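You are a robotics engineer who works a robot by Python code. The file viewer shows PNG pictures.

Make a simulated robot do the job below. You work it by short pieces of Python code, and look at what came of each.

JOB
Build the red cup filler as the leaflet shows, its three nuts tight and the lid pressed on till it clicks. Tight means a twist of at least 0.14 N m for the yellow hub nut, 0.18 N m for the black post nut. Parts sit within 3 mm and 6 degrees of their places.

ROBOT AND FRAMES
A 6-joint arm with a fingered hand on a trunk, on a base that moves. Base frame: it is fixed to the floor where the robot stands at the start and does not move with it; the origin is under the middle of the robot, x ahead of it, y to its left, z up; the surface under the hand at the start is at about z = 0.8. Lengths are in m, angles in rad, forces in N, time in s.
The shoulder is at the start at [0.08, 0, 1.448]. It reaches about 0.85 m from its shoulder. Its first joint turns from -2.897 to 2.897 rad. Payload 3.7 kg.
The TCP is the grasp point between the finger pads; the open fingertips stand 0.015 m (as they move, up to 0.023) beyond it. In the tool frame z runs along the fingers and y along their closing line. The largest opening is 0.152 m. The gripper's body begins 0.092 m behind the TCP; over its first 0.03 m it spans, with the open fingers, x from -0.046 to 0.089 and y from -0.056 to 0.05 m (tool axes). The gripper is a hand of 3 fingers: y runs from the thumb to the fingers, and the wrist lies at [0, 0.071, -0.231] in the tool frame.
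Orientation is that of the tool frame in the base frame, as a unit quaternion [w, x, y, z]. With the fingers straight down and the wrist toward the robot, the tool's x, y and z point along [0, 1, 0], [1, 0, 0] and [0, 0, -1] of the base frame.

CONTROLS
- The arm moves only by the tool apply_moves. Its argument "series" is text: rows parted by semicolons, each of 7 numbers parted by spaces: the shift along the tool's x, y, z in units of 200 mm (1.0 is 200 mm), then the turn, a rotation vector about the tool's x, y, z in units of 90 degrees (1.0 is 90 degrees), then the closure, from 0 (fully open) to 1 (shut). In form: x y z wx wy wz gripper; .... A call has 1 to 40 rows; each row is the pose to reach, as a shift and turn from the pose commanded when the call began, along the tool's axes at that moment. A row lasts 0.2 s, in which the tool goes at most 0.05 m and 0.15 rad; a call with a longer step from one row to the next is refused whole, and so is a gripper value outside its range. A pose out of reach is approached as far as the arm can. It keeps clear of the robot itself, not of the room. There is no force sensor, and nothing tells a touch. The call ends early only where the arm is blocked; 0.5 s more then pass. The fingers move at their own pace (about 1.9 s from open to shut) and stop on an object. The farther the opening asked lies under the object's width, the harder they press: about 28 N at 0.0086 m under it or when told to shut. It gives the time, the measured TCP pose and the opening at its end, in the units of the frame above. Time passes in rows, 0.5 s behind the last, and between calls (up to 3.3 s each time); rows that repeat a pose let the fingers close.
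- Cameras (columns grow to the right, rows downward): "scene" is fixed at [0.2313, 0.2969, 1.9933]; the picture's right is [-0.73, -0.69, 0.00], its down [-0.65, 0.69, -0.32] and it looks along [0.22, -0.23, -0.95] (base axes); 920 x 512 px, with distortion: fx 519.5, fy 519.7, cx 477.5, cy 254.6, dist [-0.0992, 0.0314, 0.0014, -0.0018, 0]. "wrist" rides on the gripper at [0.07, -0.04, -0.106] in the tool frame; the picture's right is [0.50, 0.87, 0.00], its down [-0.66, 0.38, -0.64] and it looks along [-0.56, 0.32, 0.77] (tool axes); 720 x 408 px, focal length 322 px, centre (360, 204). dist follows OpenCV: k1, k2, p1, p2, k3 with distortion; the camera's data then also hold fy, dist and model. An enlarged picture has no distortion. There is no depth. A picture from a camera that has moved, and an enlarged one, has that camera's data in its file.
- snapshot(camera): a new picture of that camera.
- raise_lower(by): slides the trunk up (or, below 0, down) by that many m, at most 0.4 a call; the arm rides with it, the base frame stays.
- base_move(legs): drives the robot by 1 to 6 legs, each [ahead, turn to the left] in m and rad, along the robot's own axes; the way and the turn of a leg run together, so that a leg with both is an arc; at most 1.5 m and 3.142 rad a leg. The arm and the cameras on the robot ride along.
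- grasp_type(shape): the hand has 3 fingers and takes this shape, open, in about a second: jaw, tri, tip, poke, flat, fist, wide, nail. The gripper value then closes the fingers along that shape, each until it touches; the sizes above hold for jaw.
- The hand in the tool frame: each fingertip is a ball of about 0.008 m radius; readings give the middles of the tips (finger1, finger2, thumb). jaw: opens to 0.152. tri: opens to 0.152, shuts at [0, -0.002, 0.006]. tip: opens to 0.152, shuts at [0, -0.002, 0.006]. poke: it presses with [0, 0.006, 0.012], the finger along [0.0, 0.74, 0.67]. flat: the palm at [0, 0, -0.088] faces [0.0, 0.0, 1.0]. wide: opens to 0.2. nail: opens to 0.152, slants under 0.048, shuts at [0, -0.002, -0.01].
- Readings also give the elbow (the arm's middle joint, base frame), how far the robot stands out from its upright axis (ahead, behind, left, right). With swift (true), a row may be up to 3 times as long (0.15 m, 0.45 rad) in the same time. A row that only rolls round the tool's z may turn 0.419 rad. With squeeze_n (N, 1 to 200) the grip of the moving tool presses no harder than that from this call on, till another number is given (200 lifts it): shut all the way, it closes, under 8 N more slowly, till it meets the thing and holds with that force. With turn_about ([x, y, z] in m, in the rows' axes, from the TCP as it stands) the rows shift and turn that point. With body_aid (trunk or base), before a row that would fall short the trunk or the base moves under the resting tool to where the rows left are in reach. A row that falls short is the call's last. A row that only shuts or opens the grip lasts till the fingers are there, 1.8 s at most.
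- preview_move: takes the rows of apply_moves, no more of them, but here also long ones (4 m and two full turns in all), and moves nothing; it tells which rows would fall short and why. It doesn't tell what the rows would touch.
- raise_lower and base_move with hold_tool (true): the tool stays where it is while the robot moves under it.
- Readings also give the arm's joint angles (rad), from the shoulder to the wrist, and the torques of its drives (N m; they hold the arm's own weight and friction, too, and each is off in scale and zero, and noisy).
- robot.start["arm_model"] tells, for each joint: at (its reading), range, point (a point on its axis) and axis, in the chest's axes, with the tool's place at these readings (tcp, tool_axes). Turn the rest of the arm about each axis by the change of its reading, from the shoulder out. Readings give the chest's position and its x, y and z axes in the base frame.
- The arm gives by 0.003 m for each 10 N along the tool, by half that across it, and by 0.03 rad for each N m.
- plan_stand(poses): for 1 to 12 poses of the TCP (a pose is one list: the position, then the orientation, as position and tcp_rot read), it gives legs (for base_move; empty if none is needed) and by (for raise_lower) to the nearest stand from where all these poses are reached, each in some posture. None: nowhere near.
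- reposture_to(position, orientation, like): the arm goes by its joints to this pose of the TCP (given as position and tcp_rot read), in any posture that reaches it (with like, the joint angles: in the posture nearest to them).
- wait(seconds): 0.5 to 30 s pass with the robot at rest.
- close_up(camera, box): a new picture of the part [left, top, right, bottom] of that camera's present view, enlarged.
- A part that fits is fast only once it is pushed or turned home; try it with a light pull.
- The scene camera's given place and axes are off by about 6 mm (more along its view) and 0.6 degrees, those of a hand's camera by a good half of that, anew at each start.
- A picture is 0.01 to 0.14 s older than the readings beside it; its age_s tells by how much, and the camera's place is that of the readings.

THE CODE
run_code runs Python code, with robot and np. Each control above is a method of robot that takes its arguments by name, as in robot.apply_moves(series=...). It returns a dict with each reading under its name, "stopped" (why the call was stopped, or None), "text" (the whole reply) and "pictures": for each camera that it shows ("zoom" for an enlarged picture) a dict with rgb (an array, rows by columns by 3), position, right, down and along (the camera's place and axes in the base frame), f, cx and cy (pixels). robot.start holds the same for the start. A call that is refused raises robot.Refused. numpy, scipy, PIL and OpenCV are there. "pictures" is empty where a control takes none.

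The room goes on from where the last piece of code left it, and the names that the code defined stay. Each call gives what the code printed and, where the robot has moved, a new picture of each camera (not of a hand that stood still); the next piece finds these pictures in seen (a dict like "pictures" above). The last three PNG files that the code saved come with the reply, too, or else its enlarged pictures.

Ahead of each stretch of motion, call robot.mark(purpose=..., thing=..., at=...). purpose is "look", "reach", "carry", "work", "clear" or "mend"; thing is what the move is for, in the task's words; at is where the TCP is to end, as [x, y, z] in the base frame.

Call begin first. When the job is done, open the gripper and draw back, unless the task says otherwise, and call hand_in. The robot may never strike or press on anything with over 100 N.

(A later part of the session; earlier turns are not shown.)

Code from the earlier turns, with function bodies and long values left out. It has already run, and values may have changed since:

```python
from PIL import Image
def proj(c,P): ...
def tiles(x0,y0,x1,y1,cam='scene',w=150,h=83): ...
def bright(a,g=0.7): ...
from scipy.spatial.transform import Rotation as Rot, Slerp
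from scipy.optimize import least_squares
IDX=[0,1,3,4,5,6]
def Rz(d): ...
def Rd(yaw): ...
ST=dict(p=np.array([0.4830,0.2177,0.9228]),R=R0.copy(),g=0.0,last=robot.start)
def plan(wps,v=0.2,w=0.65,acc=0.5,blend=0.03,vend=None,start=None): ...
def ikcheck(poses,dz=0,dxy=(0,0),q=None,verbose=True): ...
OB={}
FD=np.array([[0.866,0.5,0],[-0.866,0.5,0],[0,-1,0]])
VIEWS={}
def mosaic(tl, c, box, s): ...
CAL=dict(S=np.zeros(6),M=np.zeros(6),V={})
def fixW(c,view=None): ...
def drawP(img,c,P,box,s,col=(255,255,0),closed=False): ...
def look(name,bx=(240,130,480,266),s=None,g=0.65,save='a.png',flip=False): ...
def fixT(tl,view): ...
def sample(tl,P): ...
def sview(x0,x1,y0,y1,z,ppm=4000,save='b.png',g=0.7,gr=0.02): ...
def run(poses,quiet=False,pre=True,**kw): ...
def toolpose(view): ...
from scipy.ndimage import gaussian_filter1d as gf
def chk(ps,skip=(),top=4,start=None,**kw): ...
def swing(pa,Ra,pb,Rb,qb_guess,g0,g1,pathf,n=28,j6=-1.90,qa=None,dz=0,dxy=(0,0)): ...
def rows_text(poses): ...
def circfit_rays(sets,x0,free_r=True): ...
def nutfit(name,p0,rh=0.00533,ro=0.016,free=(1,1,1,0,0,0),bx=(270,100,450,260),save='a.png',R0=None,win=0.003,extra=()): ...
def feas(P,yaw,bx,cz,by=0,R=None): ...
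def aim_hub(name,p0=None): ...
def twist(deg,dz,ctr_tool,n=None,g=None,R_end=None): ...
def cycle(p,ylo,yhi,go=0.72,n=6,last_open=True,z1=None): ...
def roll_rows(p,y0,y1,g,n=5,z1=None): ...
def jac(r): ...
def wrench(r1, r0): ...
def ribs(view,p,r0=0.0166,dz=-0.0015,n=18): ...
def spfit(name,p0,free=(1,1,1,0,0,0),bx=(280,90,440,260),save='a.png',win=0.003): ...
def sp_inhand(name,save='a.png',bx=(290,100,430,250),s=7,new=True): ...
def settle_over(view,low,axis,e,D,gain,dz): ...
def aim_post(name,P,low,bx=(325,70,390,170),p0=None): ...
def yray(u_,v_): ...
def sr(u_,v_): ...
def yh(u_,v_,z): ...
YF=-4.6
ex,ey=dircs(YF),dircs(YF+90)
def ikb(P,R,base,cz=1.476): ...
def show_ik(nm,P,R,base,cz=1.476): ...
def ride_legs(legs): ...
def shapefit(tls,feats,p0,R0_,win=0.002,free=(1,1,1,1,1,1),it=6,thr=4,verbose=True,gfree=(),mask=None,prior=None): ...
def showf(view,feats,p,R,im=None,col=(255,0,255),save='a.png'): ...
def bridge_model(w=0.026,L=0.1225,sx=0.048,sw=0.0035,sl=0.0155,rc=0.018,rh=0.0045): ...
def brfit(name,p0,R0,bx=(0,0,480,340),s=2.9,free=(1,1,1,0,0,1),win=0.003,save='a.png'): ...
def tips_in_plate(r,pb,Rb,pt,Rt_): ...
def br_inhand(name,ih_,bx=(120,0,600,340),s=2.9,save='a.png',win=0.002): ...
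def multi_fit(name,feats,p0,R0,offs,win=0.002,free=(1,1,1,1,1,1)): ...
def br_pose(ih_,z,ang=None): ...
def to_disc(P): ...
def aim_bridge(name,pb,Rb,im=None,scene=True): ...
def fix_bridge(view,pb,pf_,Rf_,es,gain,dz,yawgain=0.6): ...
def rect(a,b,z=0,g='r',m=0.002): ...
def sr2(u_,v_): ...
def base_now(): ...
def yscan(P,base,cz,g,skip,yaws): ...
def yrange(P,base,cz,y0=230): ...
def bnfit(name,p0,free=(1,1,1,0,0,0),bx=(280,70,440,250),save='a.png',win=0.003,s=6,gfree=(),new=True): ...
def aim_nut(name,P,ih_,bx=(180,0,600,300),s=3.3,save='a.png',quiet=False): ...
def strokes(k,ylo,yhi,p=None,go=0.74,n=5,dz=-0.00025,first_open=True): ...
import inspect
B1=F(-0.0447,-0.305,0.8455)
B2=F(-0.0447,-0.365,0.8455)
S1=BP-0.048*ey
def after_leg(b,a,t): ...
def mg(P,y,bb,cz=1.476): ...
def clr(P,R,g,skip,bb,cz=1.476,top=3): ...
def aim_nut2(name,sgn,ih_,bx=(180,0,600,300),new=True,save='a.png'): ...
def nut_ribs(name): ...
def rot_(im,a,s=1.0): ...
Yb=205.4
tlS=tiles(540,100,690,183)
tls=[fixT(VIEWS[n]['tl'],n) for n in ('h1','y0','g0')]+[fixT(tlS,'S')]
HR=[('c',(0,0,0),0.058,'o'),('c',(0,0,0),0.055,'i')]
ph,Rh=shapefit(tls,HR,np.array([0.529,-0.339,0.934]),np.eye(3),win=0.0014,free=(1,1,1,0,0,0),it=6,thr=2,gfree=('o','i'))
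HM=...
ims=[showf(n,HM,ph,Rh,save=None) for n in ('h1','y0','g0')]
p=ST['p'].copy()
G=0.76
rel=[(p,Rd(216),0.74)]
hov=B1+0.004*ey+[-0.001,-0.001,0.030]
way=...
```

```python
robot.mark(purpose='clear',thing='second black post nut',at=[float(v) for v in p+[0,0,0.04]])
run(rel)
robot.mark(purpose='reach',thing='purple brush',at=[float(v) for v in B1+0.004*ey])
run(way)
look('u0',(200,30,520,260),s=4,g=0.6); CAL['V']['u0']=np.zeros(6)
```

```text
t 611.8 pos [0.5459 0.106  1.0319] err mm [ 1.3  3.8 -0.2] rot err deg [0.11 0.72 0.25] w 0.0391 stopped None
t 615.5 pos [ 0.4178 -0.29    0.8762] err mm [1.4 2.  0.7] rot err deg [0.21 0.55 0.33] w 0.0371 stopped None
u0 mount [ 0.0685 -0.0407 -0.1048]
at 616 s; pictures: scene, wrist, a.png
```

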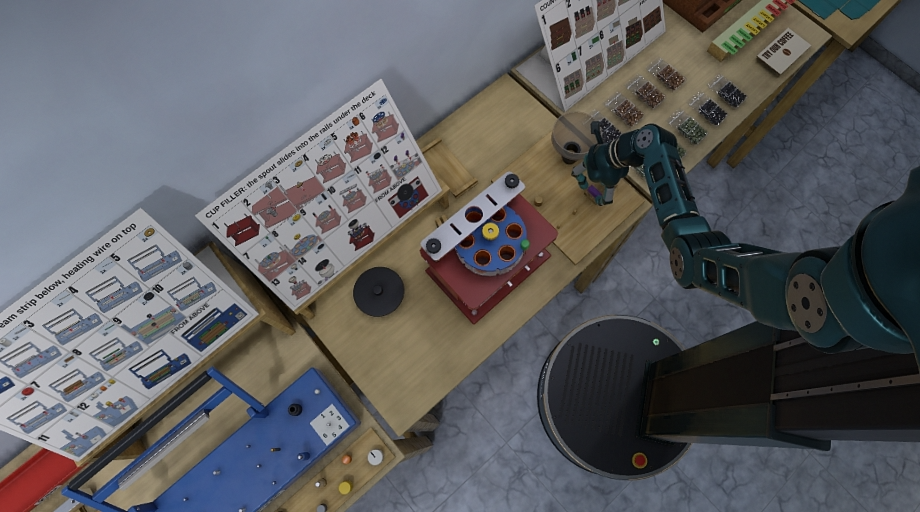

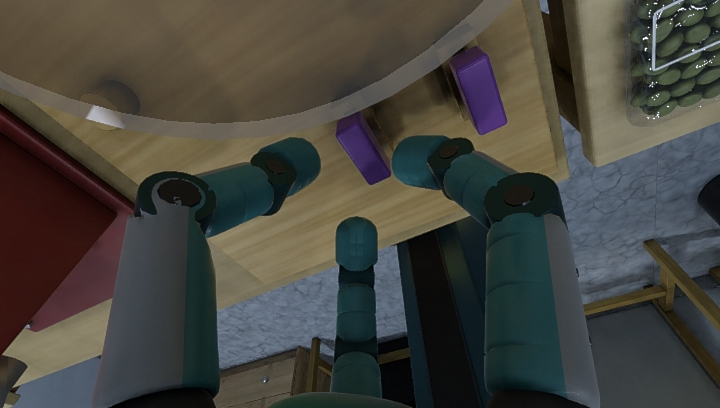

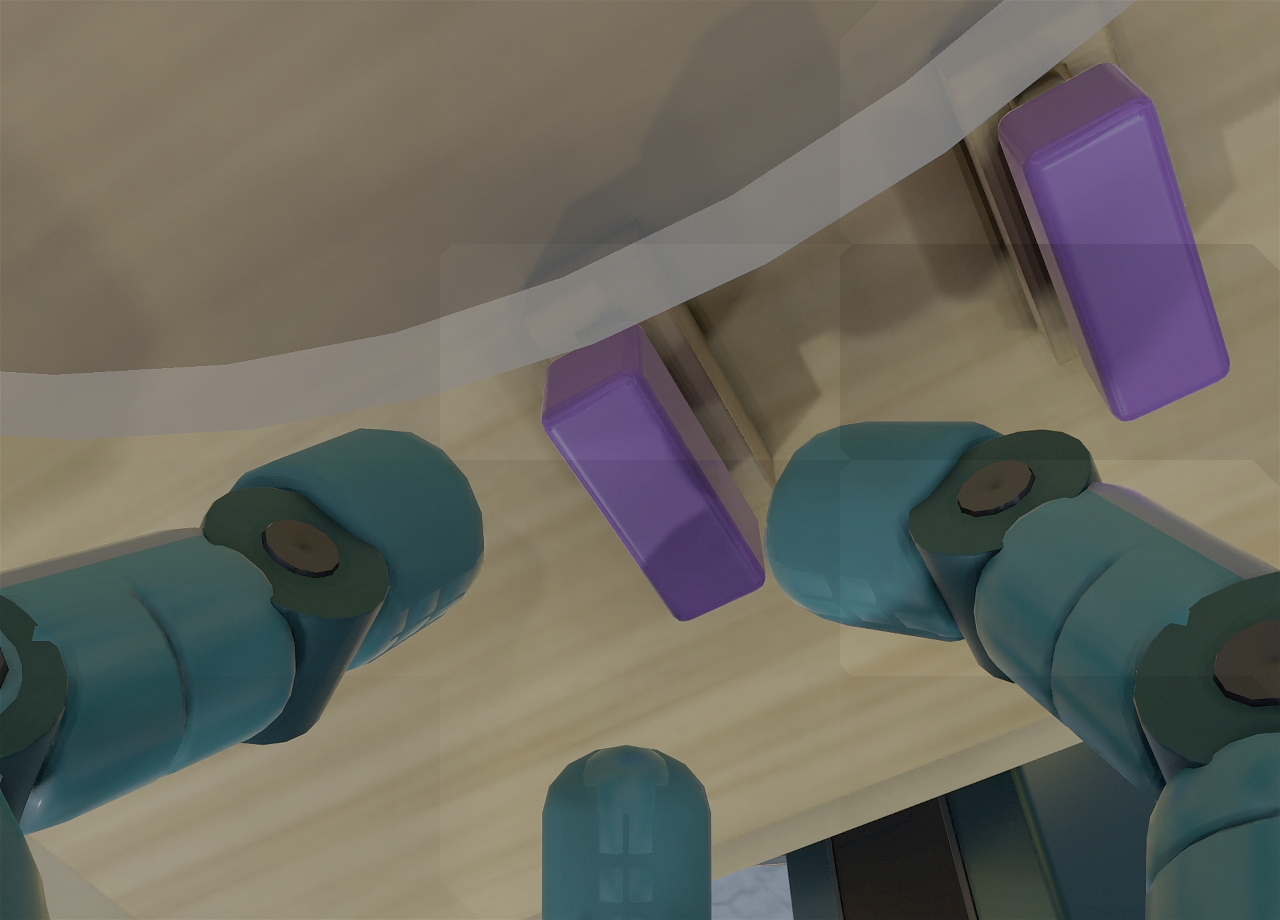

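```python
import cv2
def purple_edges(view,bx=None,s=6,near=None,rad=0.03):
    V=VIEWS[view]; bx=bx or V['bx']; img=mosaic(V['tl'],V['c'],bx,s).astype(float); c=fixW(V['c'],view)
    I=cv2.GaussianBlur(img,(0,0),1.0)+2; sm=I.sum(2)
    pur=(np.minimum(I[...,0]*1.25,I[...,2])-I[...,1])/sm     # >0 on purple
    teal=((np.minimum(I[...,1],I[...,2])-I[...,0])/sm)>0.05
    m=(pur>0.045).astype(np.uint8); m=cv2.morphologyEx(m,cv2.MORPH_OPEN,np.ones((5,5),np.uint8))
    n,lab,st,ce=cv2.connectedComponentsWithStats(m); out=[]
    tealD=cv2.dilate(cv2.morphologyEx(teal.astype(np.uint8),cv2.MORPH_OPEN,np.ones((5,5),np.uint8)),np.ones((15,15),np.uint8))>0
    for k in range(1,n):
        if st[k,4]<1500: continue
        cn=max(cv2.findContours((lab==k).astype(np.uint8),cv2.RETR_EXTERNAL,cv2.CHAIN_APPROX_NONE)[0],key=len)[:,0,:].astype(float)
        ok=~tealD[cn[:,1].astype(int),cn[:,0].astype(int)]&(cn[:,0]>2)&(cn[:,1]>2)&(cn[:,0]<m.shape[1]-3)&(cn[:,1]<m.shape[0]-3)
        # sub-pixel: strongest colour step along the normal
        t=gf(cn,4,axis=0,order=1,mode='wrap'); t/=np.linalg.norm(t,axis=1)[:,None]+1e-9; nn=np.stack([t[:,1],-t[:,0]],1)
        ss=np.linspace(-4,4,33); XY=cn[:,None,:]+nn[:,None,:]*ss[None,:,None]
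        ch=(I[...,2]-I[...,1]).astype(np.float32)
        pr=cv2.remap(ch,XY[...,0].astype(np.float32),XY[...,1].astype(np.float32),cv2.INTER_LINEAR)
        j=np.abs(gf(pr,2,axis=1,order=1)).argmax(1); uv=XY[np.arange(len(cn)),j][ok][::3]
        U=bx[0]+uv/s+[0,bx[1]-bx[0]]; D=((U[:,:1]-c['cx'])/c['f'])*c['right']+((U[:,1:]-c['cy'])/c['f'])*c['down']+c['along']; D/=np.linalg.norm(D,axis=1)[:,None]
        if near is not None:
            dm=D.mean(0); dm/=np.linalg.norm(dm); v=near-c['position']
            if np.linalg.norm(v-dm*(v@dm))>rad: continue
        out.append((np.tile(c['position'],(len(D),1)),D,uv))
    return np.vstack([o_[0] for o_ in out]),np.vstack([o_[1] for o_ in out]),np.vstack([o_[2] for o_ in out]),img
def rb_dist(O,D,p,R,h,r):
    # signed distance of rays from a rounded box whose top centre is p
    o_=(O-p)@R+[0,0,h[2]]; d=D@R; t0=-(o_*d).sum(1); lo=t0-0.03; hi=t0+0.03
    def f(t):
        q=np.abs(o_+d*t[:,None])-(np.array(h)-r); return np.linalg.norm(np.maximum(q,0),axis=1)+np.minimum(q.max(1),0)-r
    for _ in range(45):
        a=lo+(hi-lo)*0.382; b_=lo+(hi-lo)*0.618; m=f(a)<f(b_); hi=np.where(m,b_,hi); lo=np.where(m,lo,a)
    return f((lo+hi)/2)
HB=[0.018,0.007,0.0075]; RB=0.0015
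def brushfit(O,D,p0,R0_,free=(1,1,1,0,0,1),dims=False,verbose=True,prior=None):
    free=np.array(free,bool); k=free.sum()
    def un(x):
        y=np.zeros(6); y[free]=x[:k]; return p0+y[:3]*1e-3,Rot.from_rotvec(y[3:]*0.02).as_matrix()@R0_,(np.array(HB)+np.r_[x[k:k+3]]*1e-3 if dims else HB),(RB+x[k+3]*1e-3 if dims else RB)
    def res(x):
        u_=un(x); return np.r_[rb_dist(O,D,*u_)/1e-4,prior(u_[0],u_[1]) if prior else []]
    x=np.zeros(k+4*dims)
    for fs in (10,3,1): sol=least_squares(res,x,loss='cauchy',f_scale=fs,diff_step=None,jac='3-point'); x=sol.x
    p,R,h,r=un(x)
    if verbose: print('n',len(O),'inl %.2f'%(np.abs(sol.fun)<1.5).mean(),'p',p.round(5),'tilt',np.degrees(R[:2,2]).round(2),'ang %.2f'%np.degrees(np.arctan2(R[1,0],R[0,0])),(np.array(h)*2000).round(2),round(r*1000,2))
    return p,R
for B in (B1,B2):
    O,D,uv,img=purple_edges('u0',near=B)
    brushfit(O,D,B,Rz(YF))
    brushfit(O,D,B,Rz(YF),free=(1,1,0,0,0,1),dims=True)
CAL['V'].setdefault('y5',np.zeros(6))
for B in (B1,B2):
    O,D,uv,img=purple_edges('y5',near=B); brushfit(O,D,B,Rz(YF),free=(1,1,0,0,0,1),dims=True)
O,D,uv,img=purple_edges('u0'); im=bright(img.astype(np.uint8),0.6).copy()
for q in uv: cv2.circle(im,(int(q[0]),int(q[1])),1,(0,255,0),-1)
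Image.fromarray(im[0:1100,700:1920]).save('a.png')
```

```text
n 376 inl 0.58 p [ 0.4163 -0.2927  0.8446] tilt [0. 0.] ang -4.83 [36. 14. 15.] 1.5
n 376 inl 1.00 p [ 0.4172 -0.2961  0.8455] tilt [0. 0.] ang -5.82 [46.07 20.96  0.  ] -1.71
n 430 inl 0.67 p [ 0.412  -0.3529  0.8456] tilt [0. 0.] ang -4.62 [36. 14. 15.] 1.5
n 430 inl 0.73 p [ 0.4118 -0.3535  0.8455] tilt [0. 0.] ang -4.58 [35.12 12.46 15.86] 0.62
n 250 inl 1.00 p [ 0.4173 -0.295   0.8455] tilt [0. 0.] ang -4.62 [35.89 13.94 16.25] 2.13
n 268 inl 0.99 p [ 0.4124 -0.3548  0.8455] tilt [0. 0.] ang -4.56 [36.03 13.98 16.  ] 2.2
at 616 s; pictures: a.png
```

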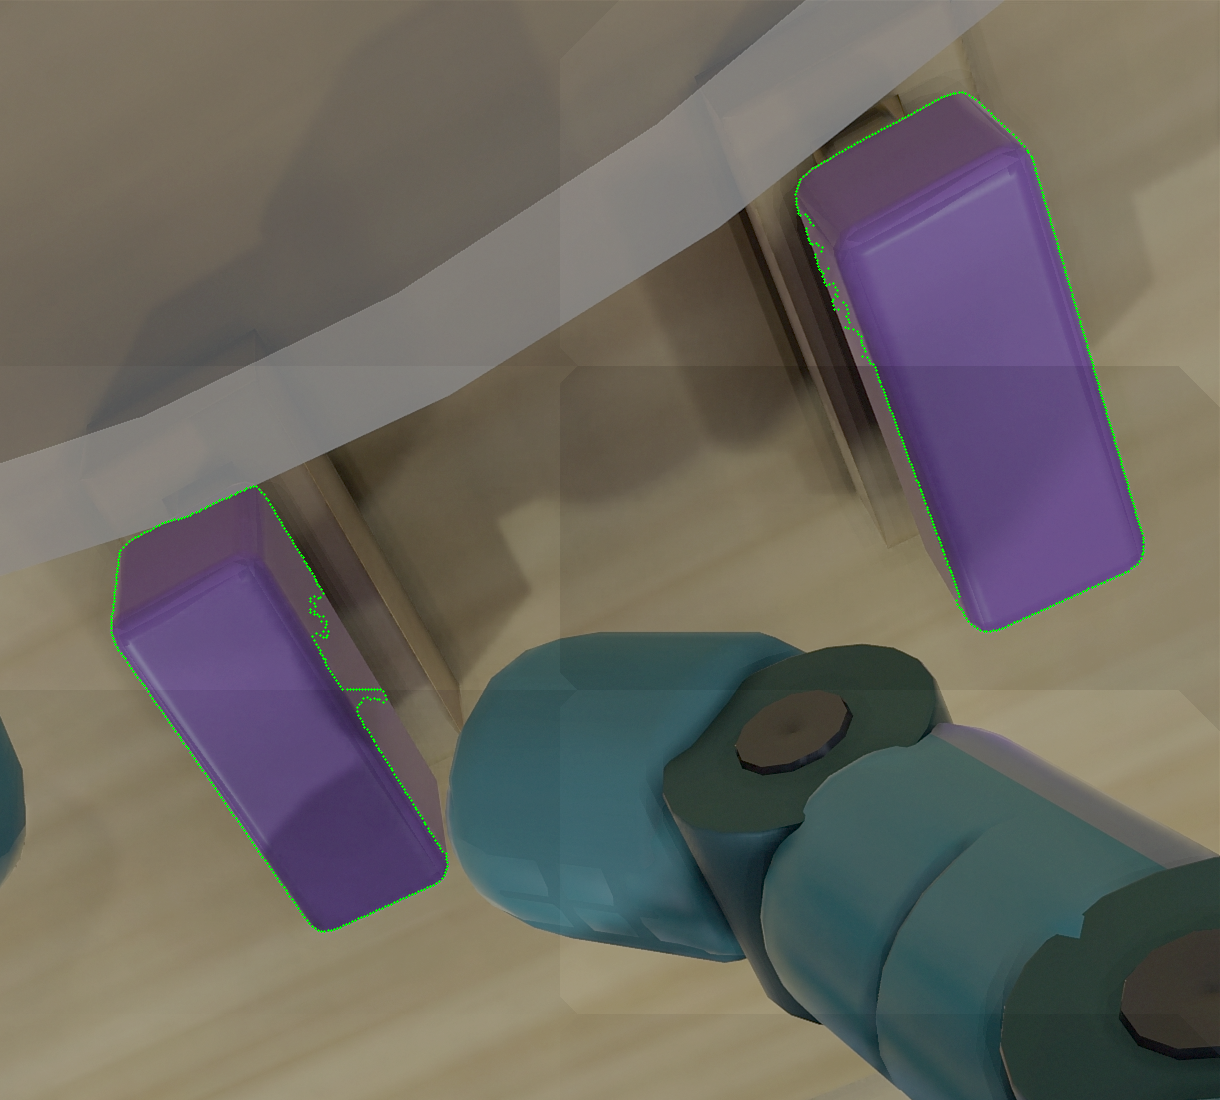

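```python
HB=[0.018,0.007,0.008]; RB=0.0021
src=inspect.getsource(purple_edges).replace("pur=(np.minimum(I[...,0]*1.25,I[...,2])-I[...,1])/sm","pur=((I[...,0]+I[...,2])/2-I[...,1])/sm").replace("pur>0.045","pur>PTH").replace("ch=(I[...,2]-I[...,1])","ch=((I[...,2]+I[...,0])/2-I[...,1])")
PTH=0.024
exec(src)
def show_brush(view,uv,img,p,R,save='a.png',s=6,bx=None,pad=160):
    V=VIEWS[view]; bx=bx or V['bx']; im=bright(img.astype(np.uint8),0.6).copy(); c=fixW(V['c'],view)
    for q in uv: cv2.circle(im,(int(q[0]),int(q[1])),1,(0,255,0),-1)
    for a,b_,z in ((0.018,0.007,0),(0.015,0.003,-0.036)):
        drawP(im,c,p+np.array([[a,b_,z],[-a,b_,z],[-a,-b_,z],[a,-b_,z],[a,b_,z]])@R.T,bx,s,(255,255,0))
    lo=np.maximum(uv.min(0)-pad,0).astype(int); hi=(uv.max(0)+pad).astype(int)
    if save: Image.fromarray(im[lo[1]:hi[1],lo[0]:hi[0]]).save(save)
    return im
for B,sv in ((B2,'b.png'),(B1,'a.png')):
    O,D,uv,img=purple_edges('u0',near=B)
    pB,RB_=brushfit(O,D,B,Rz(YF)); show_brush('u0',uv,img,pB,RB_,save=sv)
pt,Rt_=toolpose('u0'); print('brush - tcp (frame axes)',(Rz(YF).T@(pB-pt)*1000).round(2),'tool yaw',np.degrees(np.arctan2(Rt_[1,1],Rt_[0,1]))%360,'lean',np.degrees(-Rt_[:2,2]))
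```

```text
n 530 inl 0.62 p [ 0.4122 -0.3529  0.8463] tilt [0. 0.] ang -4.62 [36. 14. 16.] 2.1
n 420 inl 0.74 p [ 0.4169 -0.293   0.8459] tilt [0. 0.] ang -4.72 [36. 14. 16.] 2.1
brush - tcp (frame axes) [  0.13  -4.91 -29.86] tool yaw 205.61203188978578 lean [ 0.5941 -0.1351]
at 616 s; pictures: b.png, a.png
```

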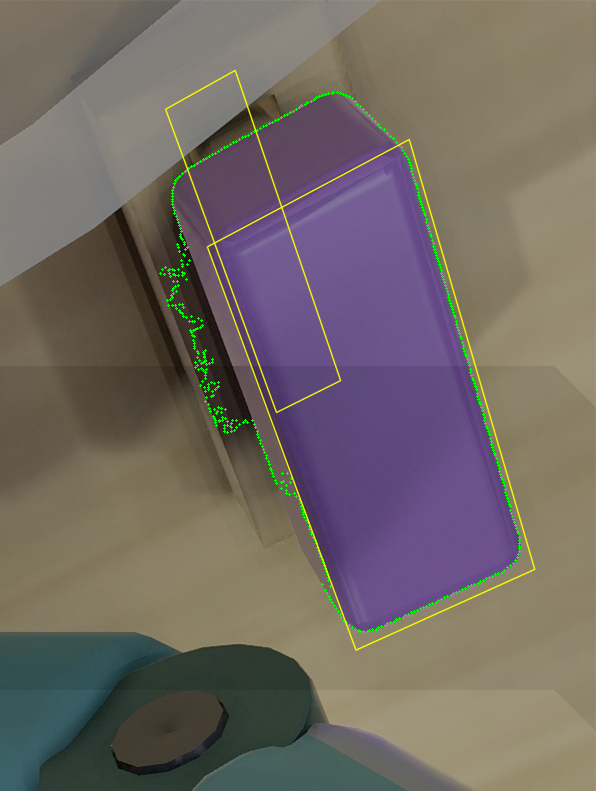

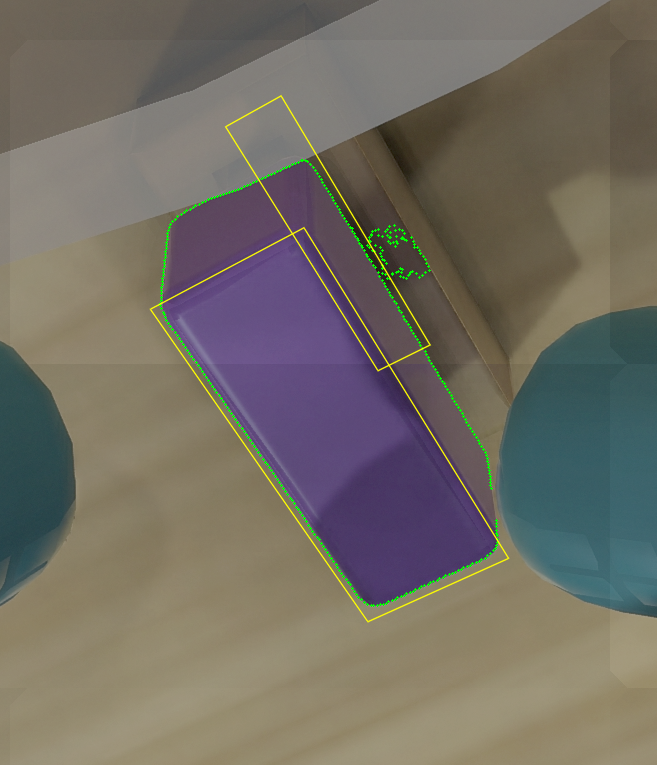

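```python
print(ST['last']['fingertips'],[round(np.hypot(*f[:2]),4) for f in ST['last']['fingertips']])
tg=ST['p']+0.0001*ex-0.0003*ey+[0,0,-0.0290]
rows=plan([(tg,None,0.76,0.08)])
chk(rows,top=5)
r=run(rows+[(tg,ST['R'],1.0)],squeeze_n=12); print(r['fingertips'])
look('u1',(280,90,440,250),s=6,g=0.6,save=None); CAL['V']['u1']=np.zeros(6)
O,D,uv,img=purple_edges('u1',near=pB,rad=0.02)
p1,R1=brushfit(O,D,pB,Rz(YF),free=(1,1,1,1,1,1)); show_brush('u1',uv,img,p1,R1,pad=250)
pt,Rt_=toolpose('u1'); print('brush - tcp (frame axes)',(Rz(YF).T@(p1-pt)*1000).round(2),'lean',np.degrees(-Rt_[:2,2]))
```

```text
[[0.0227, 0.0133, 0.006], [-0.0231, 0.0128, 0.0056], [0.0002, -0.0271, 0.0059]] [np.float64(0.0263), np.float64(0.0264), np.float64(0.0271)]
rows 9 ik err 0.0000 margin 0.79 end q [ 1.23  0.36  0.99  0.7  -1.13  1.76] max dq 0.03
clear: br1 -1mm(f2.0,row 8), br2 9mm(f0.1,row 8), bh1 14mm(f1.0,row 8), hopper 14mm(cam,row 8), tray 25mm(f0.0,row 8)
t 617.8 pos [ 0.4178 -0.2891  0.8462] err mm [ 1.3  3.2 -0.3] rot err deg [0.05 0.51 0.33] w 0.0163 stopped None
[[0.0167, 0.0096, 0.0069], [-0.0114, 0.0068, 0.005], [-0.0001, -0.0145, 0.0049]]
u1 mount [ 0.071  -0.0401 -0.1046]
n 591 inl 0.24 p [ 0.4118 -0.2953  0.8427] tilt [-17.85 -12.19] ang -11.16 [36. 14. 16.] 2.1
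brush - tcp (frame axes) [-5.58 -6.47 -2.92] lean [ 0.4114 -0.2048]
at 618 s; pictures: scene, wrist, a.png
```

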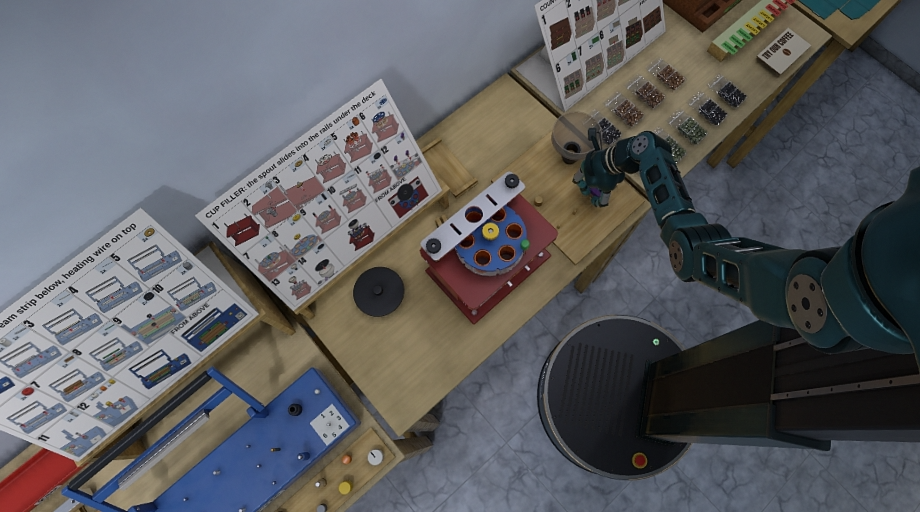

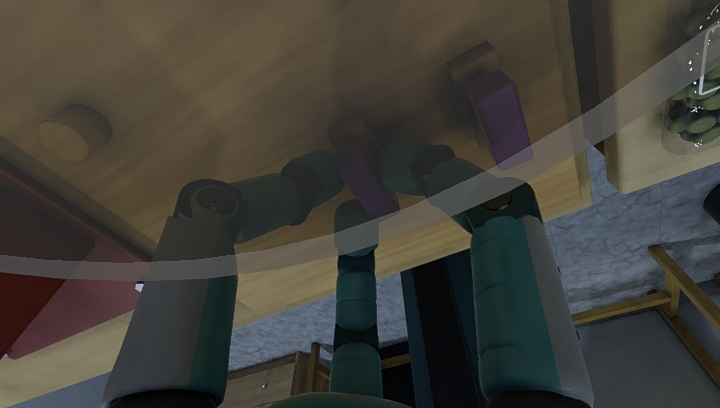

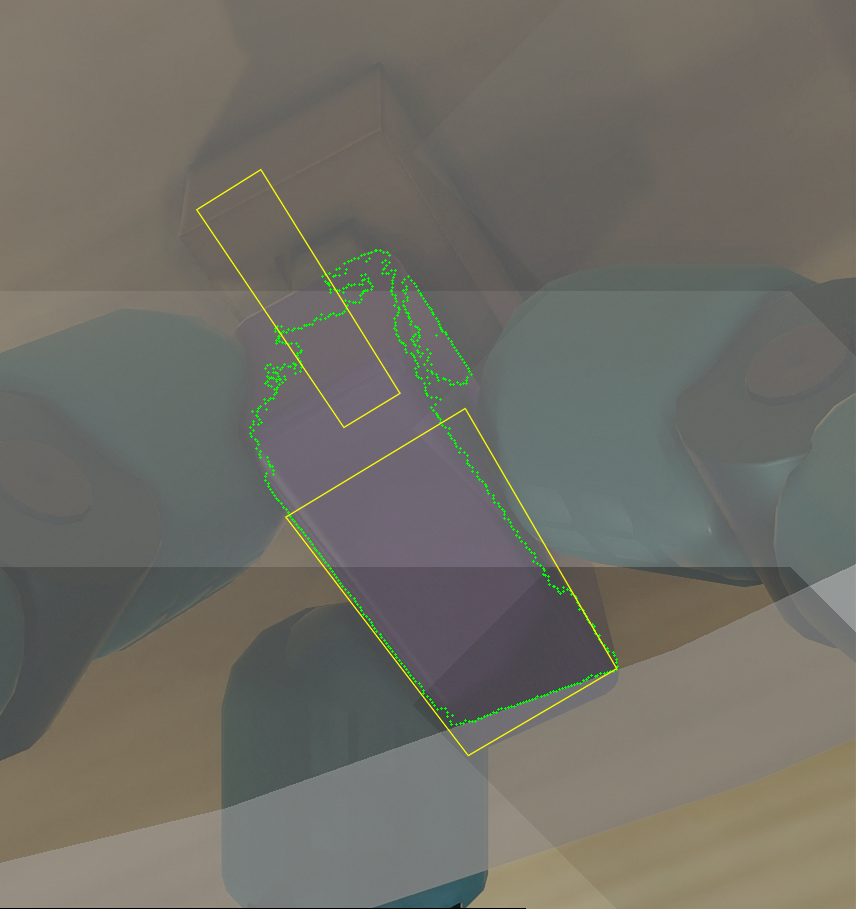

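```python
robot.mark(purpose='carry',thing='purple brush',at=[float(v) for v in S1+[0,0,0.017]])
p=ST['p'].copy()
rows=plan([(p+[0,0,0.016],None,None,0.04),(p+[-0.003,0.004,0.07],None,None,0.15)],blend=0.004)
chk(rows,skip=('br1',),top=3)
r=run(rows); print(r['fingertips'])
look('u2',(280,90,440,250),s=6,g=0.6,save=None); CAL['V']['u2']=np.zeros(6)
pt,Rt_=toolpose('u2'); pg=pt-0.005*ey+[0,0,-0.0005]
O,D,uv,img=purple_edges('u2',near=pg,rad=0.02)
p1,R1=brushfit(O,D,pg,Rz(YF),free=(1,1,1,1,1,1)); show_brush('u2',uv,img,p1,R1,pad=250)
print('brush - tcp (frame axes)',(Rz(YF).T@(p1-pt)*1000).round(2),'lean',np.degrees(-Rt_[:2,2]))
```

```text
rows 18 ik err 0.0000 margin 0.64 end q [ 1.22  0.29  1.37  0.64 -1.37  1.96] max dq 0.04
clear: hopper 17mm(cam,row 0), br2 20mm(f0.1,row 0), bh1 20mm(f0.0,row 0)
t 619.5 pos [ 0.4159 -0.2859  0.9179] err mm [2.4 2.4 1.4] rot err deg [0.05 0.51 0.33] w 0.0113 stopped None
[[0.007, 0.004, 0.0035], [-0.0056, 0.0028, 0.0036], [-0.0002, -0.0079, 0.0031]]
u2 mount [ 0.0698 -0.0389 -0.104 ]
n 30 inl 1.00 p [ 0.5019 -0.3426  1.0143] tilt [37.95 27.86] ang -35.96 [36. 14. 16.] 2.1
brush - tcp (frame axes) [ 91.84 -49.82  97.51] lean [ 0.464  -0.2045]
at 620 s; pictures: scene, wrist, a.png
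```

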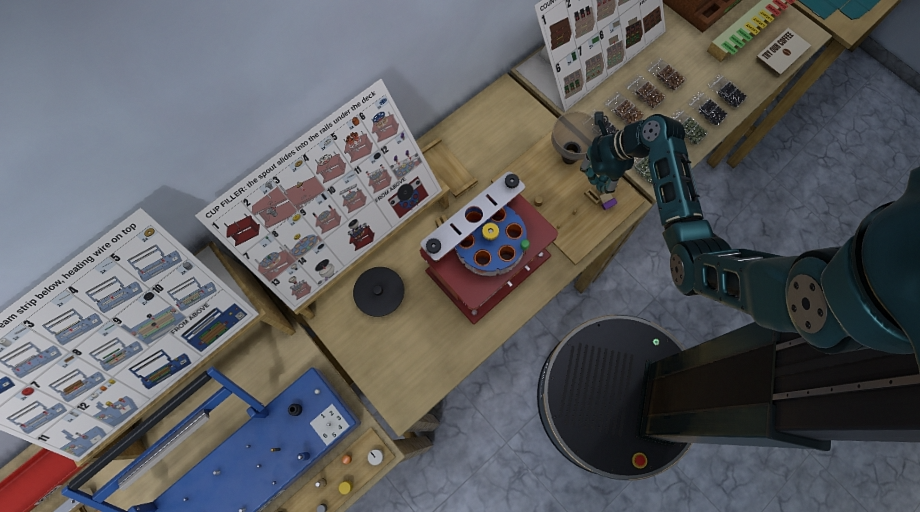

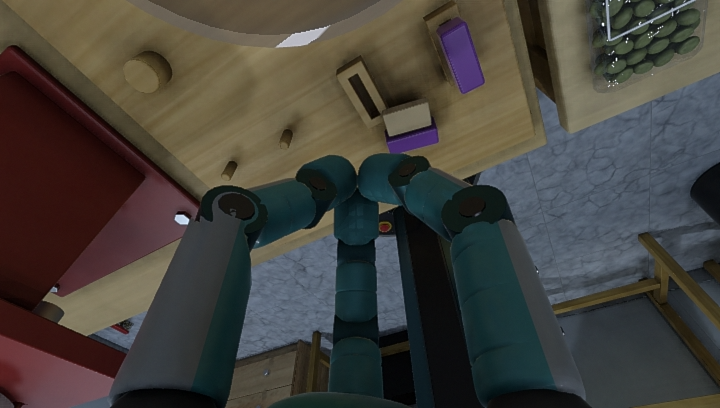

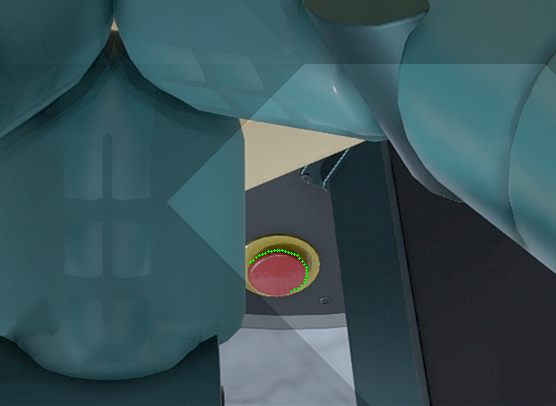

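```python
look('u3',(300,20,540,200),s=5,g=0.6,save='a.png'); CAL['V']['u3']=np.zeros(6)
tlS,img=sview(0.33,0.46,-0.40,-0.26,0.815,ppm=6000,save='b.png')
```

```text
u3 mount [ 0.0699 -0.0388 -0.104 ]
at 620 s; pictures: a.png, b.png
```

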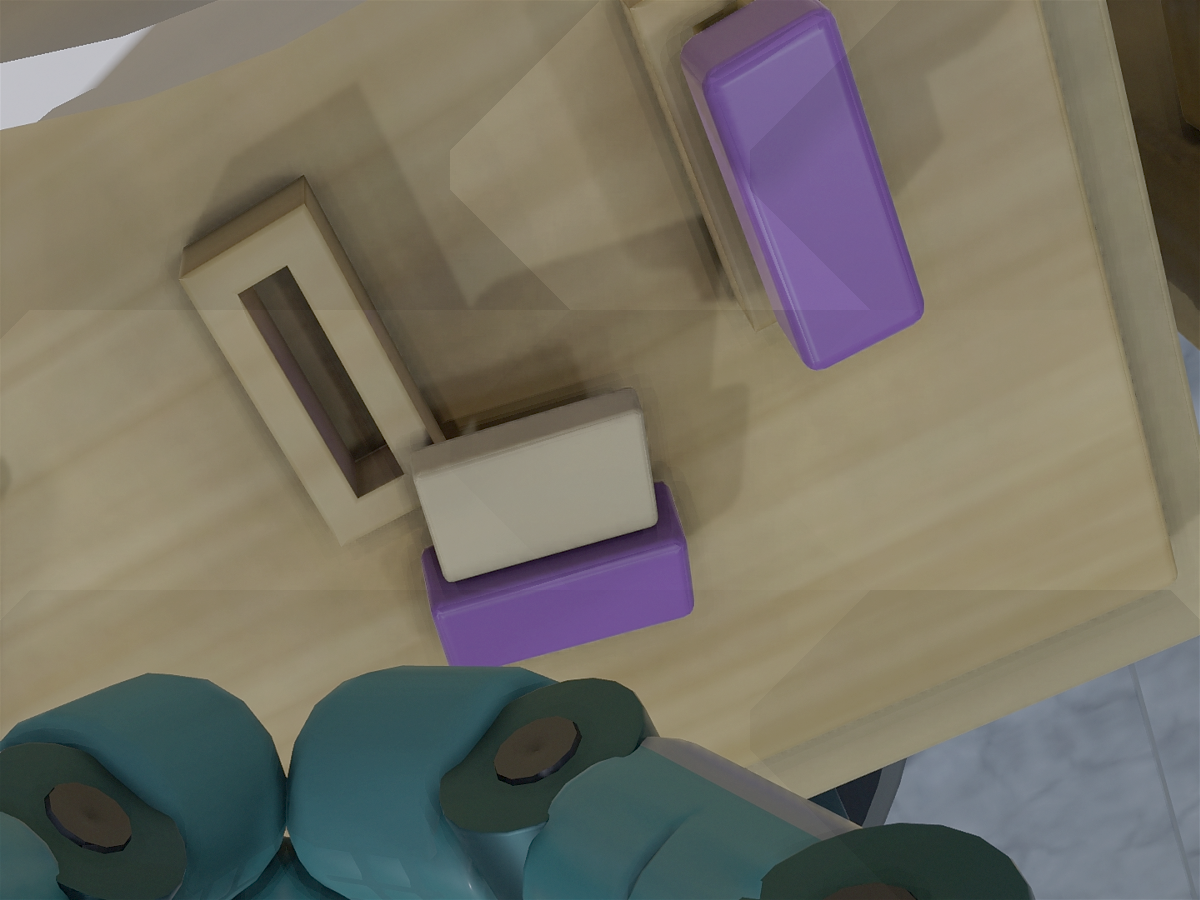

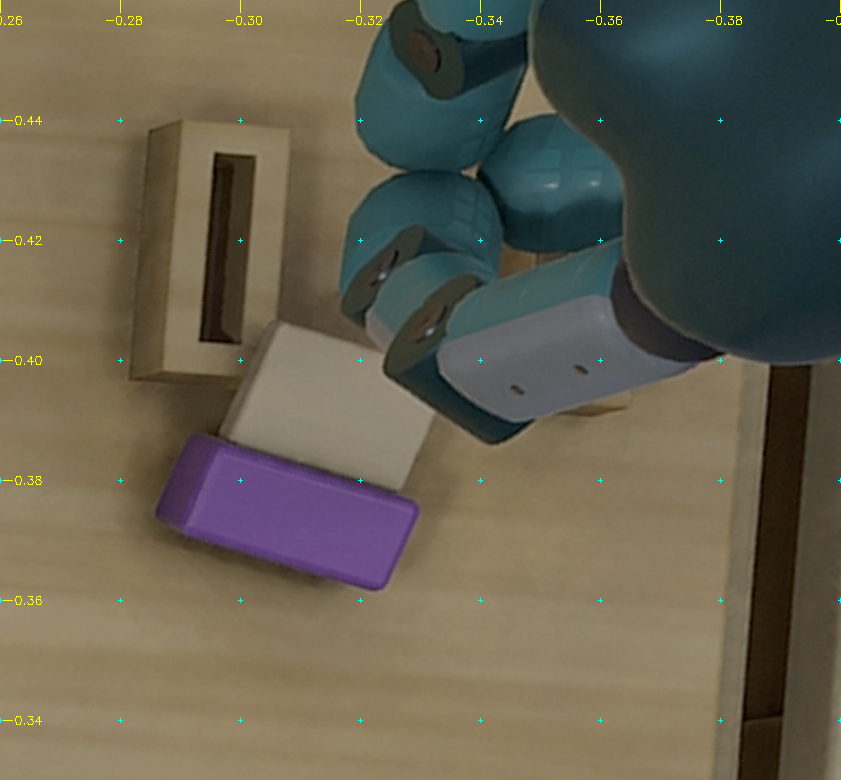

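```python
print(ST['p'],ST['g'],ST['last']['clock'])
bdir=np.array([np.cos(np.radians(-18)),np.sin(np.radians(-18)),0.25]); bdir/=np.linalg.norm(bdir)   # blade direction
xl=np.cross([0,0,1],bdir); xl/=np.linalg.norm(xl); zl=-bdir; Rl=np.stack([xl,np.cross(zl,xl),zl],1)
pl=np.array([0.366,-0.305,0.816])
PTH=0.04
O,D,uv,img=purple_edges('u3',near=pl+0.008*bdir,rad=0.02)
PTH=0.024
# keep only true outline points (drop the border with the blade)
p1,R1=brushfit(O,D,pl,Rl,free=(1,1,1,1,1,1))
im=show_brush('u3',uv,img,p1,R1,pad=300)
print('blade dir',-R1[:,2],'long axis',R1[:,0])
cs=np.array([[a,b_,z] for a in (-0.018,0.018) for b_ in (-0.007,0.007) for z in (0,-0.016)])@R1.T+p1; print(cs.round(4))
```

```text
[ 0.4135 -0.2883  0.9165] 1.0 619.5
n 288 inl 0.26 p [ 0.3643 -0.3017  0.8069] tilt [-26.63   8.09] ang 74.39 [36. 14. 16.] 2.1
blade dir [ 0.4647 -0.1412  0.8741] long axis [0.269  0.9631 0.0125]
[[ 0.3535 -0.3174  0.8101]
 [ 0.361  -0.3196  0.8241]
 [ 0.3654 -0.3206  0.8033]
 [ 0.3728 -0.3229  0.8173]
 [ 0.3632 -0.2827  0.8105]
 [ 0.3707 -0.285   0.8245]
 [ 0.375  -0.2859  0.8037]
 [ 0.3825 -0.2882  0.8177]]
at 620 s; pictures: a.png
```

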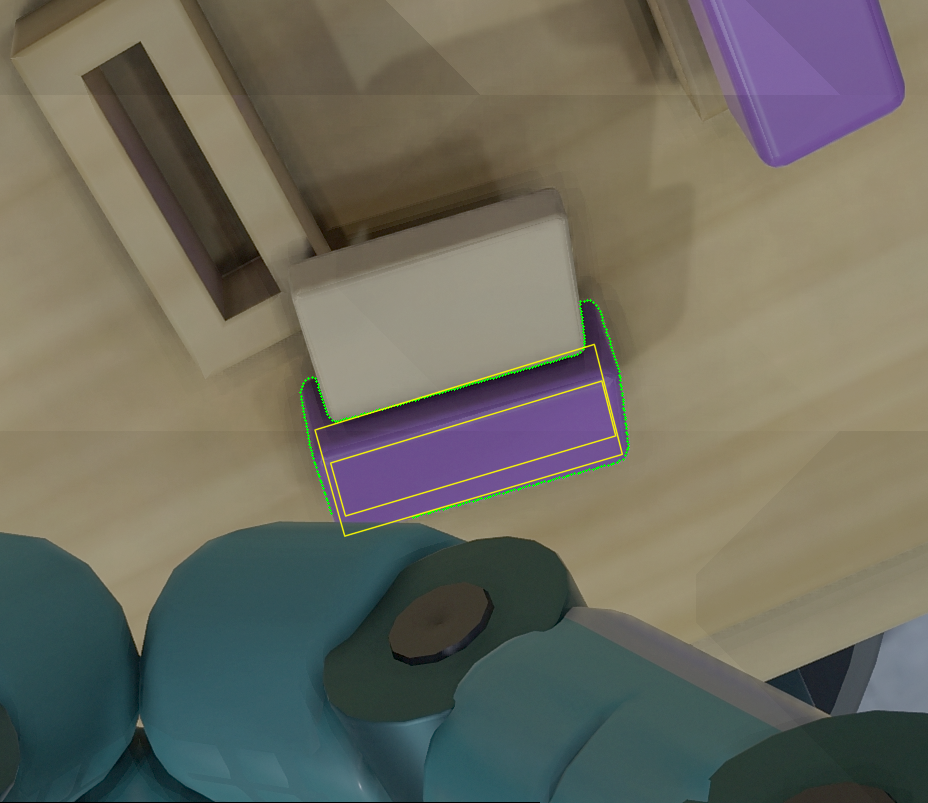

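```python
from scipy.spatial import ConvexHull
BL=0.0365
def bboxes(L=None):
    L=L or BL
    return [(np.array([0,0,-0.008]),np.array([0.018,0.007,0.008]),0.0021),(np.array([0,0,-(L+0.012)/2]),np.array([0.015,0.003,(L-0.012)/2]),0.0009)]
def sd_rb(P,bx_):
    q=np.abs(P-bx_[0])-(bx_[1]-bx_[2]); return np.linalg.norm(np.maximum(q,0),axis=-1)+np.minimum(q.max(-1),0)-bx_[2]
def ray_rb(o_,d,bx_):
    t0=((bx_[0]-o_)*d).sum(1); lo=t0-0.03; hi=t0+0.03; f=lambda t: sd_rb(o_+d*t[:,None],bx_)
    for _ in range(42):
        a=lo+(hi-lo)*0.382; b_=lo+(hi-lo)*0.618; m=f(a)<f(b_); hi=np.where(m,b_,hi); lo=np.where(m,lo,a)
    return f((lo+hi)/2)
def silh(o_,boxes,step=0.0005):
    Ps=[];Ns=[];K=[]
    for k,bx_ in enumerate(boxes):
        c,h,r=bx_; w=c-o_; w/=np.linalg.norm(w); u_=np.cross(w,[0.3,0.5,0.8]); u_/=np.linalg.norm(u_); v_=np.cross(w,u_); pts=[]
        a=np.linspace(0,2*np.pi,72,endpoint=False)
        for sx in (-1,1):
            for sy in (-1,1):
                for sz in (-1,1):
                    cc=c+(h-r)*[sx,sy,sz]; ww=(cc-o_)/np.linalg.norm(cc-o_); uu=u_-ww*(u_@ww); uu/=np.linalg.norm(uu); vv=np.cross(ww,uu)
                    pts.append(cc+r*(np.cos(a)[:,None]*uu+np.sin(a)[:,None]*vv))
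        pts=np.vstack(pts); dd=pts-o_; xy=np.stack([dd@u_,dd@v_],1)/(dd@w)[:,None]; hv=ConvexHull(xy).vertices; hv=np.r_[hv,hv[0]]
        dist=np.linalg.norm(c-o_); S=np.r_[0,np.cumsum(np.linalg.norm(np.diff(xy[hv],axis=0),axis=1))]*dist; s=np.arange(0,S[-1],step)
        ip=lambda s: np.stack([np.interp(s%S[-1],S,pts[hv][:,i]) for i in range(3)],1)
        P=ip(s); T=ip(s+0.0001)-ip(s-0.0001); N=np.cross(T,P-o_); N/=np.linalg.norm(N,axis=1)[:,None]; N*=np.sign(((P-c)*N).sum(1))[:,None]
        vis=np.ones(len(P),bool); ray=(o_-P)/np.linalg.norm(o_-P,axis=1)[:,None]
        for j,b2 in enumerate(boxes):
            if j!=k: vis&=sd_rb(P[:,None,:]+ray[:,None,:]*np.linspace(0,0.05,100)[None,:,None],b2).min(1)>0.0004
        Ps.append(P[vis]);Ns.append(N[vis]);K+=[k]*int(vis.sum())
    return np.vstack(Ps),np.vstack(Ns),np.array(K)
def tealmask(I):
    s=I.sum(-1)+6; return ((np.minimum(I[...,1],I[...,2])-I[...,0])/s)>0.035
def bfit(tls,p0,R0_,win=0.002,it=5,free=(1,1,1,1,1,1),fitL=False,thr=3,verbose=True,prior=None,ret=False):
    p=np.array(p0,float);R=R0_.copy(); free=np.array(free,bool); k=int(free.sum()); L=BL
    for i_ in range(it):
        w=max(win*0.55**i_,0.0004); s=np.linspace(-w,w,41); O=[];Dv=[];K=[];W=[]
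        for tl in tls:
            o_=tl[0]['position']; P,N,kk=silh((o_-p)@R,bboxes(L)); PP=p+(P[:,None,:]+N[:,None,:]*s[None,:,None])@R.T
            I,ok=sample(tl,PP); tm=tealmask(I); I=255*(I/255)**0.6; sg=max(1.0,0.00012/(s[1]-s[0]))
            I=np.concatenate([I,3*((I[...,:1]+I[...,2:])/2-I[...,1:2])],-1)
            m=np.linalg.norm(gf(I,sg,axis=1,order=1)*sg*2.5,axis=2); j=m.argmax(1)
            ok=ok&(m.max(1)>thr)&(j>0)&(j<40)&(tm.mean(1)<0.1)
            i=np.where(ok)[0]; d=PP[i,j[i]]-o_; Dv.append(d/np.linalg.norm(d,axis=1)[:,None]); O.append(np.tile(o_,(len(i),1))); K.append(kk[i]); W.append(PP[i,j[i]])
        O=np.vstack(O);Dv=np.vstack(Dv);K=np.concatenate(K)
        def un(x):
            y=np.zeros(6); y[free]=x[:k]; D_=Rot.from_rotvec(y[3:]*0.02).as_matrix(); c=p-0.016*R[:,2]
            return c+y[:3]*1e-3+D_@(p-c),D_@R,(L+x[k]*1e-3 if fitL else L)
        def res(x):
            pp_,RR,LL=un(x); o_=(O-pp_)@RR; d=Dv@RR; e=np.zeros(len(O))
            for kk_,b_ in enumerate(bboxes(LL)):
                m=K==kk_
                if m.any(): e[m]=ray_rb(o_[m],d[m],b_)
            return np.r_[e/1e-4,prior(pp_,RR) if prior else []]
        sol=least_squares(res,np.zeros(k+fitL),loss='cauchy',f_scale=max(1.0,w/0.0004),jac='3-point',max_nfev=25)
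        p,R,L=un(sol.x)
    if verbose:
        J=sol.jac; cov=np.linalg.pinv(J.T@J)*0.7**2*6
        print('edges',np.bincount(K),'inl %.2f'%(np.abs(sol.fun)<1.5).mean(),'p',p.round(5),'z',R[:,2].round(4),'ang %.2f'%np.degrees(np.arctan2(R[1,0],R[0,0])),'L %.2f'%(L*1000),'sd',(np.sqrt(np.diag(cov))).round(2))
    return (p,R,np.vstack(W)) if ret else (p,R)
def bshow(view,p,R,save='a.png',im=None,pad=220,W=None):
    V=VIEWS[view]; im=V['img'].copy() if im is None else im; c=fixW(V['c'],view); P,N,K=silh((c['position']-p)@R,bboxes(),0.0004)
    px=lambda X: np.array([(np.array(proj(c,q))-V['bx'][:2])*V['s'] for q in X])
    uv=px(p+P@R.T)
    for q in uv: cv2.circle(im,(int(round(q[0])),int(round(q[1]))),1,(255,255,0),-1)
    lo=np.maximum(uv.min(0)-pad,0).astype(int); hi=(uv.max(0)+pad).astype(int)
    if save: Image.fromarray(im[lo[1]:hi[1],lo[0]:hi[0]]).save(save)
    return im
tw=fixT(VIEWS['u3']['tl'],'u3')
bdir=np.array([np.cos(np.radians(-16)),np.sin(np.radians(-16)),0.22]); bdir/=np.linalg.norm(bdir)
xl=np.cross([0,0,1],bdir); xl/=np.linalg.norm(xl); zl=-bdir; Rl=np.stack([xl,np.cross(zl,xl),zl],1)
pl=np.array([0.366,-0.3025,0.816])
p1,R1=bfit([tw],pl,Rl,win=0.003,free=(1,1,0,0,0,1),it=3)
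p1,R1=bfit([tw],p1,R1,win=0.002,fitL=True)
bshow('u3',p1,R1)
ts=fixT(tlS,'S'); p2,R2=bfit([ts],p1,R1,win=0.003,free=(1,1,0,0,0,0),it=3); p2,R2=bfit([ts],p2,R2,win=0.001,free=(1,1,0,1,1,1),it=3)
```

```text
edges [122 134] inl 0.69 p [ 0.3643 -0.3019  0.816 ] z [-0.9345  0.2838 -0.2149] ang 73.11 L 36.50 sd [0.03 0.02 0.1 ]
edges [133 133] inl 0.92 p [ 0.3654 -0.3023  0.8144] z [-0.9081  0.2754 -0.3155] ang 73.13 L 37.16 sd [0.16 0.05 0.2  0.27 0.67 0.07 0.38]
edges [146 116] inl 0.55 p [ 0.3671 -0.3045  0.8144] z [-0.9081  0.2754 -0.3155] ang 73.13 L 36.50 sd [0.02 0.03]
edges [146 115] inl 0.85 p [ 0.3671 -0.3045  0.8144] z [-0.9087  0.2722 -0.3165] ang 74.06 L 36.50 sd [0.03 0.03 0.33 0.33 0.15]
at 620 s; pictures: a.png
```

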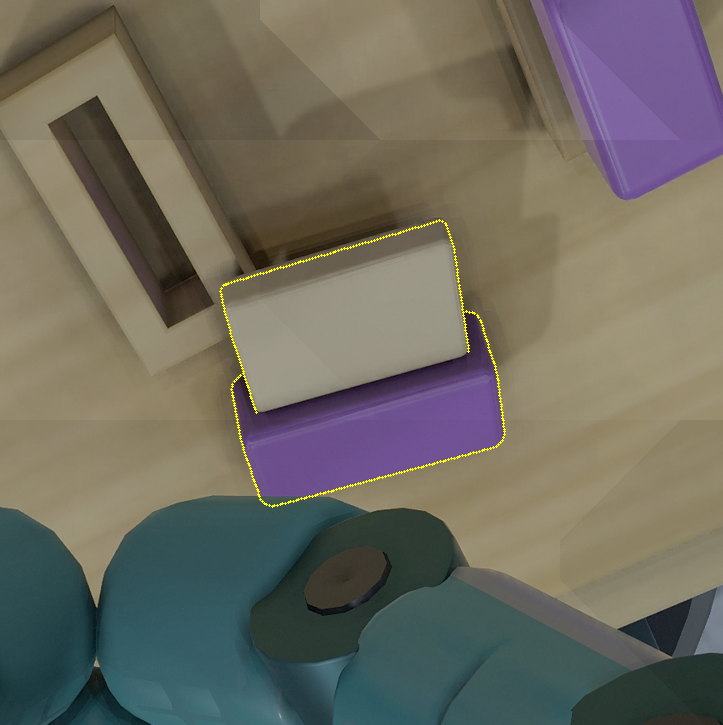

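```python
BL=0.037
p1,R1=bfit([tw],p1,R1,win=0.0008,it=3); pF,RF=p1.copy(),R1.copy()
OB.pop('br1'); print(OB['tray'],OB['peg1'],OB['peg2'],OB['table'])
ax=RF[:,0]*[1,1,0]; ax/=np.linalg.norm(ax); dF=np.array([ax[1],-ax[0],0]); hd=np.degrees(np.arctan2(dF[1],dF[0]))%360; print('heading',hd)
def Rpick(al): return Rot.from_rotvec(-np.radians(al)*ax).as_matrix()@Rd(hd-60)
def pinch_t(r): return -FD[0]*r/2+np.array([0,0,0.006])
g_of=lambda r: 1-(r-0.008)/0.076
PIN=pF-0.009*RF[:,2]; PIN[2]=0.8186; print('pinch',PIN)
b=base_now()
for al in (45,50,55,60):
    R=Rpick(al); P=PIN-R@pinch_t(0.028)
    q,e=ikb(P,R,b); print(al,R[:,2].round(2),q[IDX].round(2),clr(P,R,g_of(0.028),(),b,top=4))
```

```text
edges [132 132] inl 0.92 p [ 0.3654 -0.3023  0.8145] z [-0.9099  0.2758 -0.3099] ang 73.14 L 37.00 sd [0.11 0.04 0.2  0.18 0.13 0.07]
('b', array([ 0.474 , -0.2714,  0.8035]), array([0.15  , 0.1265, 0.005 ]), array([[ 0.9969,  0.0781,  0.    ],
       [-0.0781,  0.9969,  0.    ],
       [ 0.    ,  0.    ,  1.    ]])) ('c', array([ 0.427 , -0.175 ,  0.8175]), array([0.004 , 0.0085]), None) ('c', array([ 0.4226, -0.2303,  0.8175]), array([0.004 , 0.0085]), None) ('b', array([ 0.6008, -0.0035,  0.7785]), array([0.265, 0.41 , 0.02 ]), array([[ 0.9969,  0.0781,  0.    ],
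       [-0.0781,  0.9969,  0.    ],
       [ 0.    ,  0.    ,  1.    ]]))
heading 343.14481500150555
pinch [ 0.3736 -0.3047  0.8186]
45 [ 0.68 -0.21 -0.71] [ 1.49  0.14  1.08  0.7  -1.4  -0.05] e 0.0 mg 0.61 q3 1.08 [(3, 'tray:f2.0'), (8, 'bh1:f2.0'), (13, 'table:f2.0'), (22, 'bh2:f1.0')]
50 [ 0.73 -0.22 -0.64] [ 1.52  0.12  1.05  0.76 -1.35 -0.16] e 0.0 mg 0.66 q3 1.05 [(3, 'tray:f1.0'), (8, 'bh1:f2.0'), (13, 'table:f1.0'), (22, 'bh2:f1.0')]
55 [ 0.78 -0.24 -0.57] [ 1.56  0.11  1.01  0.83 -1.3  -0.29] e 0.0 mg 0.71 q3 1.01 [(3, 'tray:f1.0'), (8, 'bh1:f2.0'), (13, 'table:f1.0'), (22, 'bh2:f1.0')]
60 [ 0.83 -0.25 -0.5 ] [ 1.59  0.11  0.94  0.91 -1.26 -0.44] e 0.0 mg 0.75 q3 0.94 [(2, 'tray:f1.0'), (8, 'bh1:f2.0'), (12, 'table:f1.0'), (22, 'bh2:f1.0')]
at 620 s; pictures: none, as the robot has not moved
```

```python
AL=58; Rk=Rpick(AL); Pk=PIN-Rk@pinch_t(0.028); GO=g_of(0.037); print(GO)
pre=Pk-0.018*Rk[:,2]+[0,0,0.016]
way=plan([(np.array([0.365,-0.295,0.90]),Rot.from_rotvec(-np.radians(32)*ax).as_matrix()@Rd(258),GO),(pre,Rk,GO,0.15)],v=0.2,blend=0.03)
print(len(way)); chk(way,top=6); ikcheck(way)
print(robot.preview_move(series=rows_text(way))['text'])
```

```text
0.618421052631579
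17
rows 51 ik err 0.0000 margin 0.35 end q [ 1.61  0.02  1.19  0.84 -1.39 -0.3 ] max dq 0.06
clear: tray 23mm(f1.0,row 50), bh1 31mm(f2.0,row 50), table 33mm(f1.0,row 50), hopper 38mm(f2.2,row 0), br2 42mm(f1.0,row 50), bh2 42mm(f1.0,row 50)
rows 17 ik err 0.0000 margin 0.35 end q [ 1.61  0.02  1.19  0.84 -1.39 -0.3 ] max dq 0.16
every row is in reach
fingertips at the last pose, as now bent (base frame): [[0.373, -0.302, 0.865], [0.365, -0.306, 0.853], [0.369, -0.293, 0.853]]
at 620 s; pictures: scene, wrist
```

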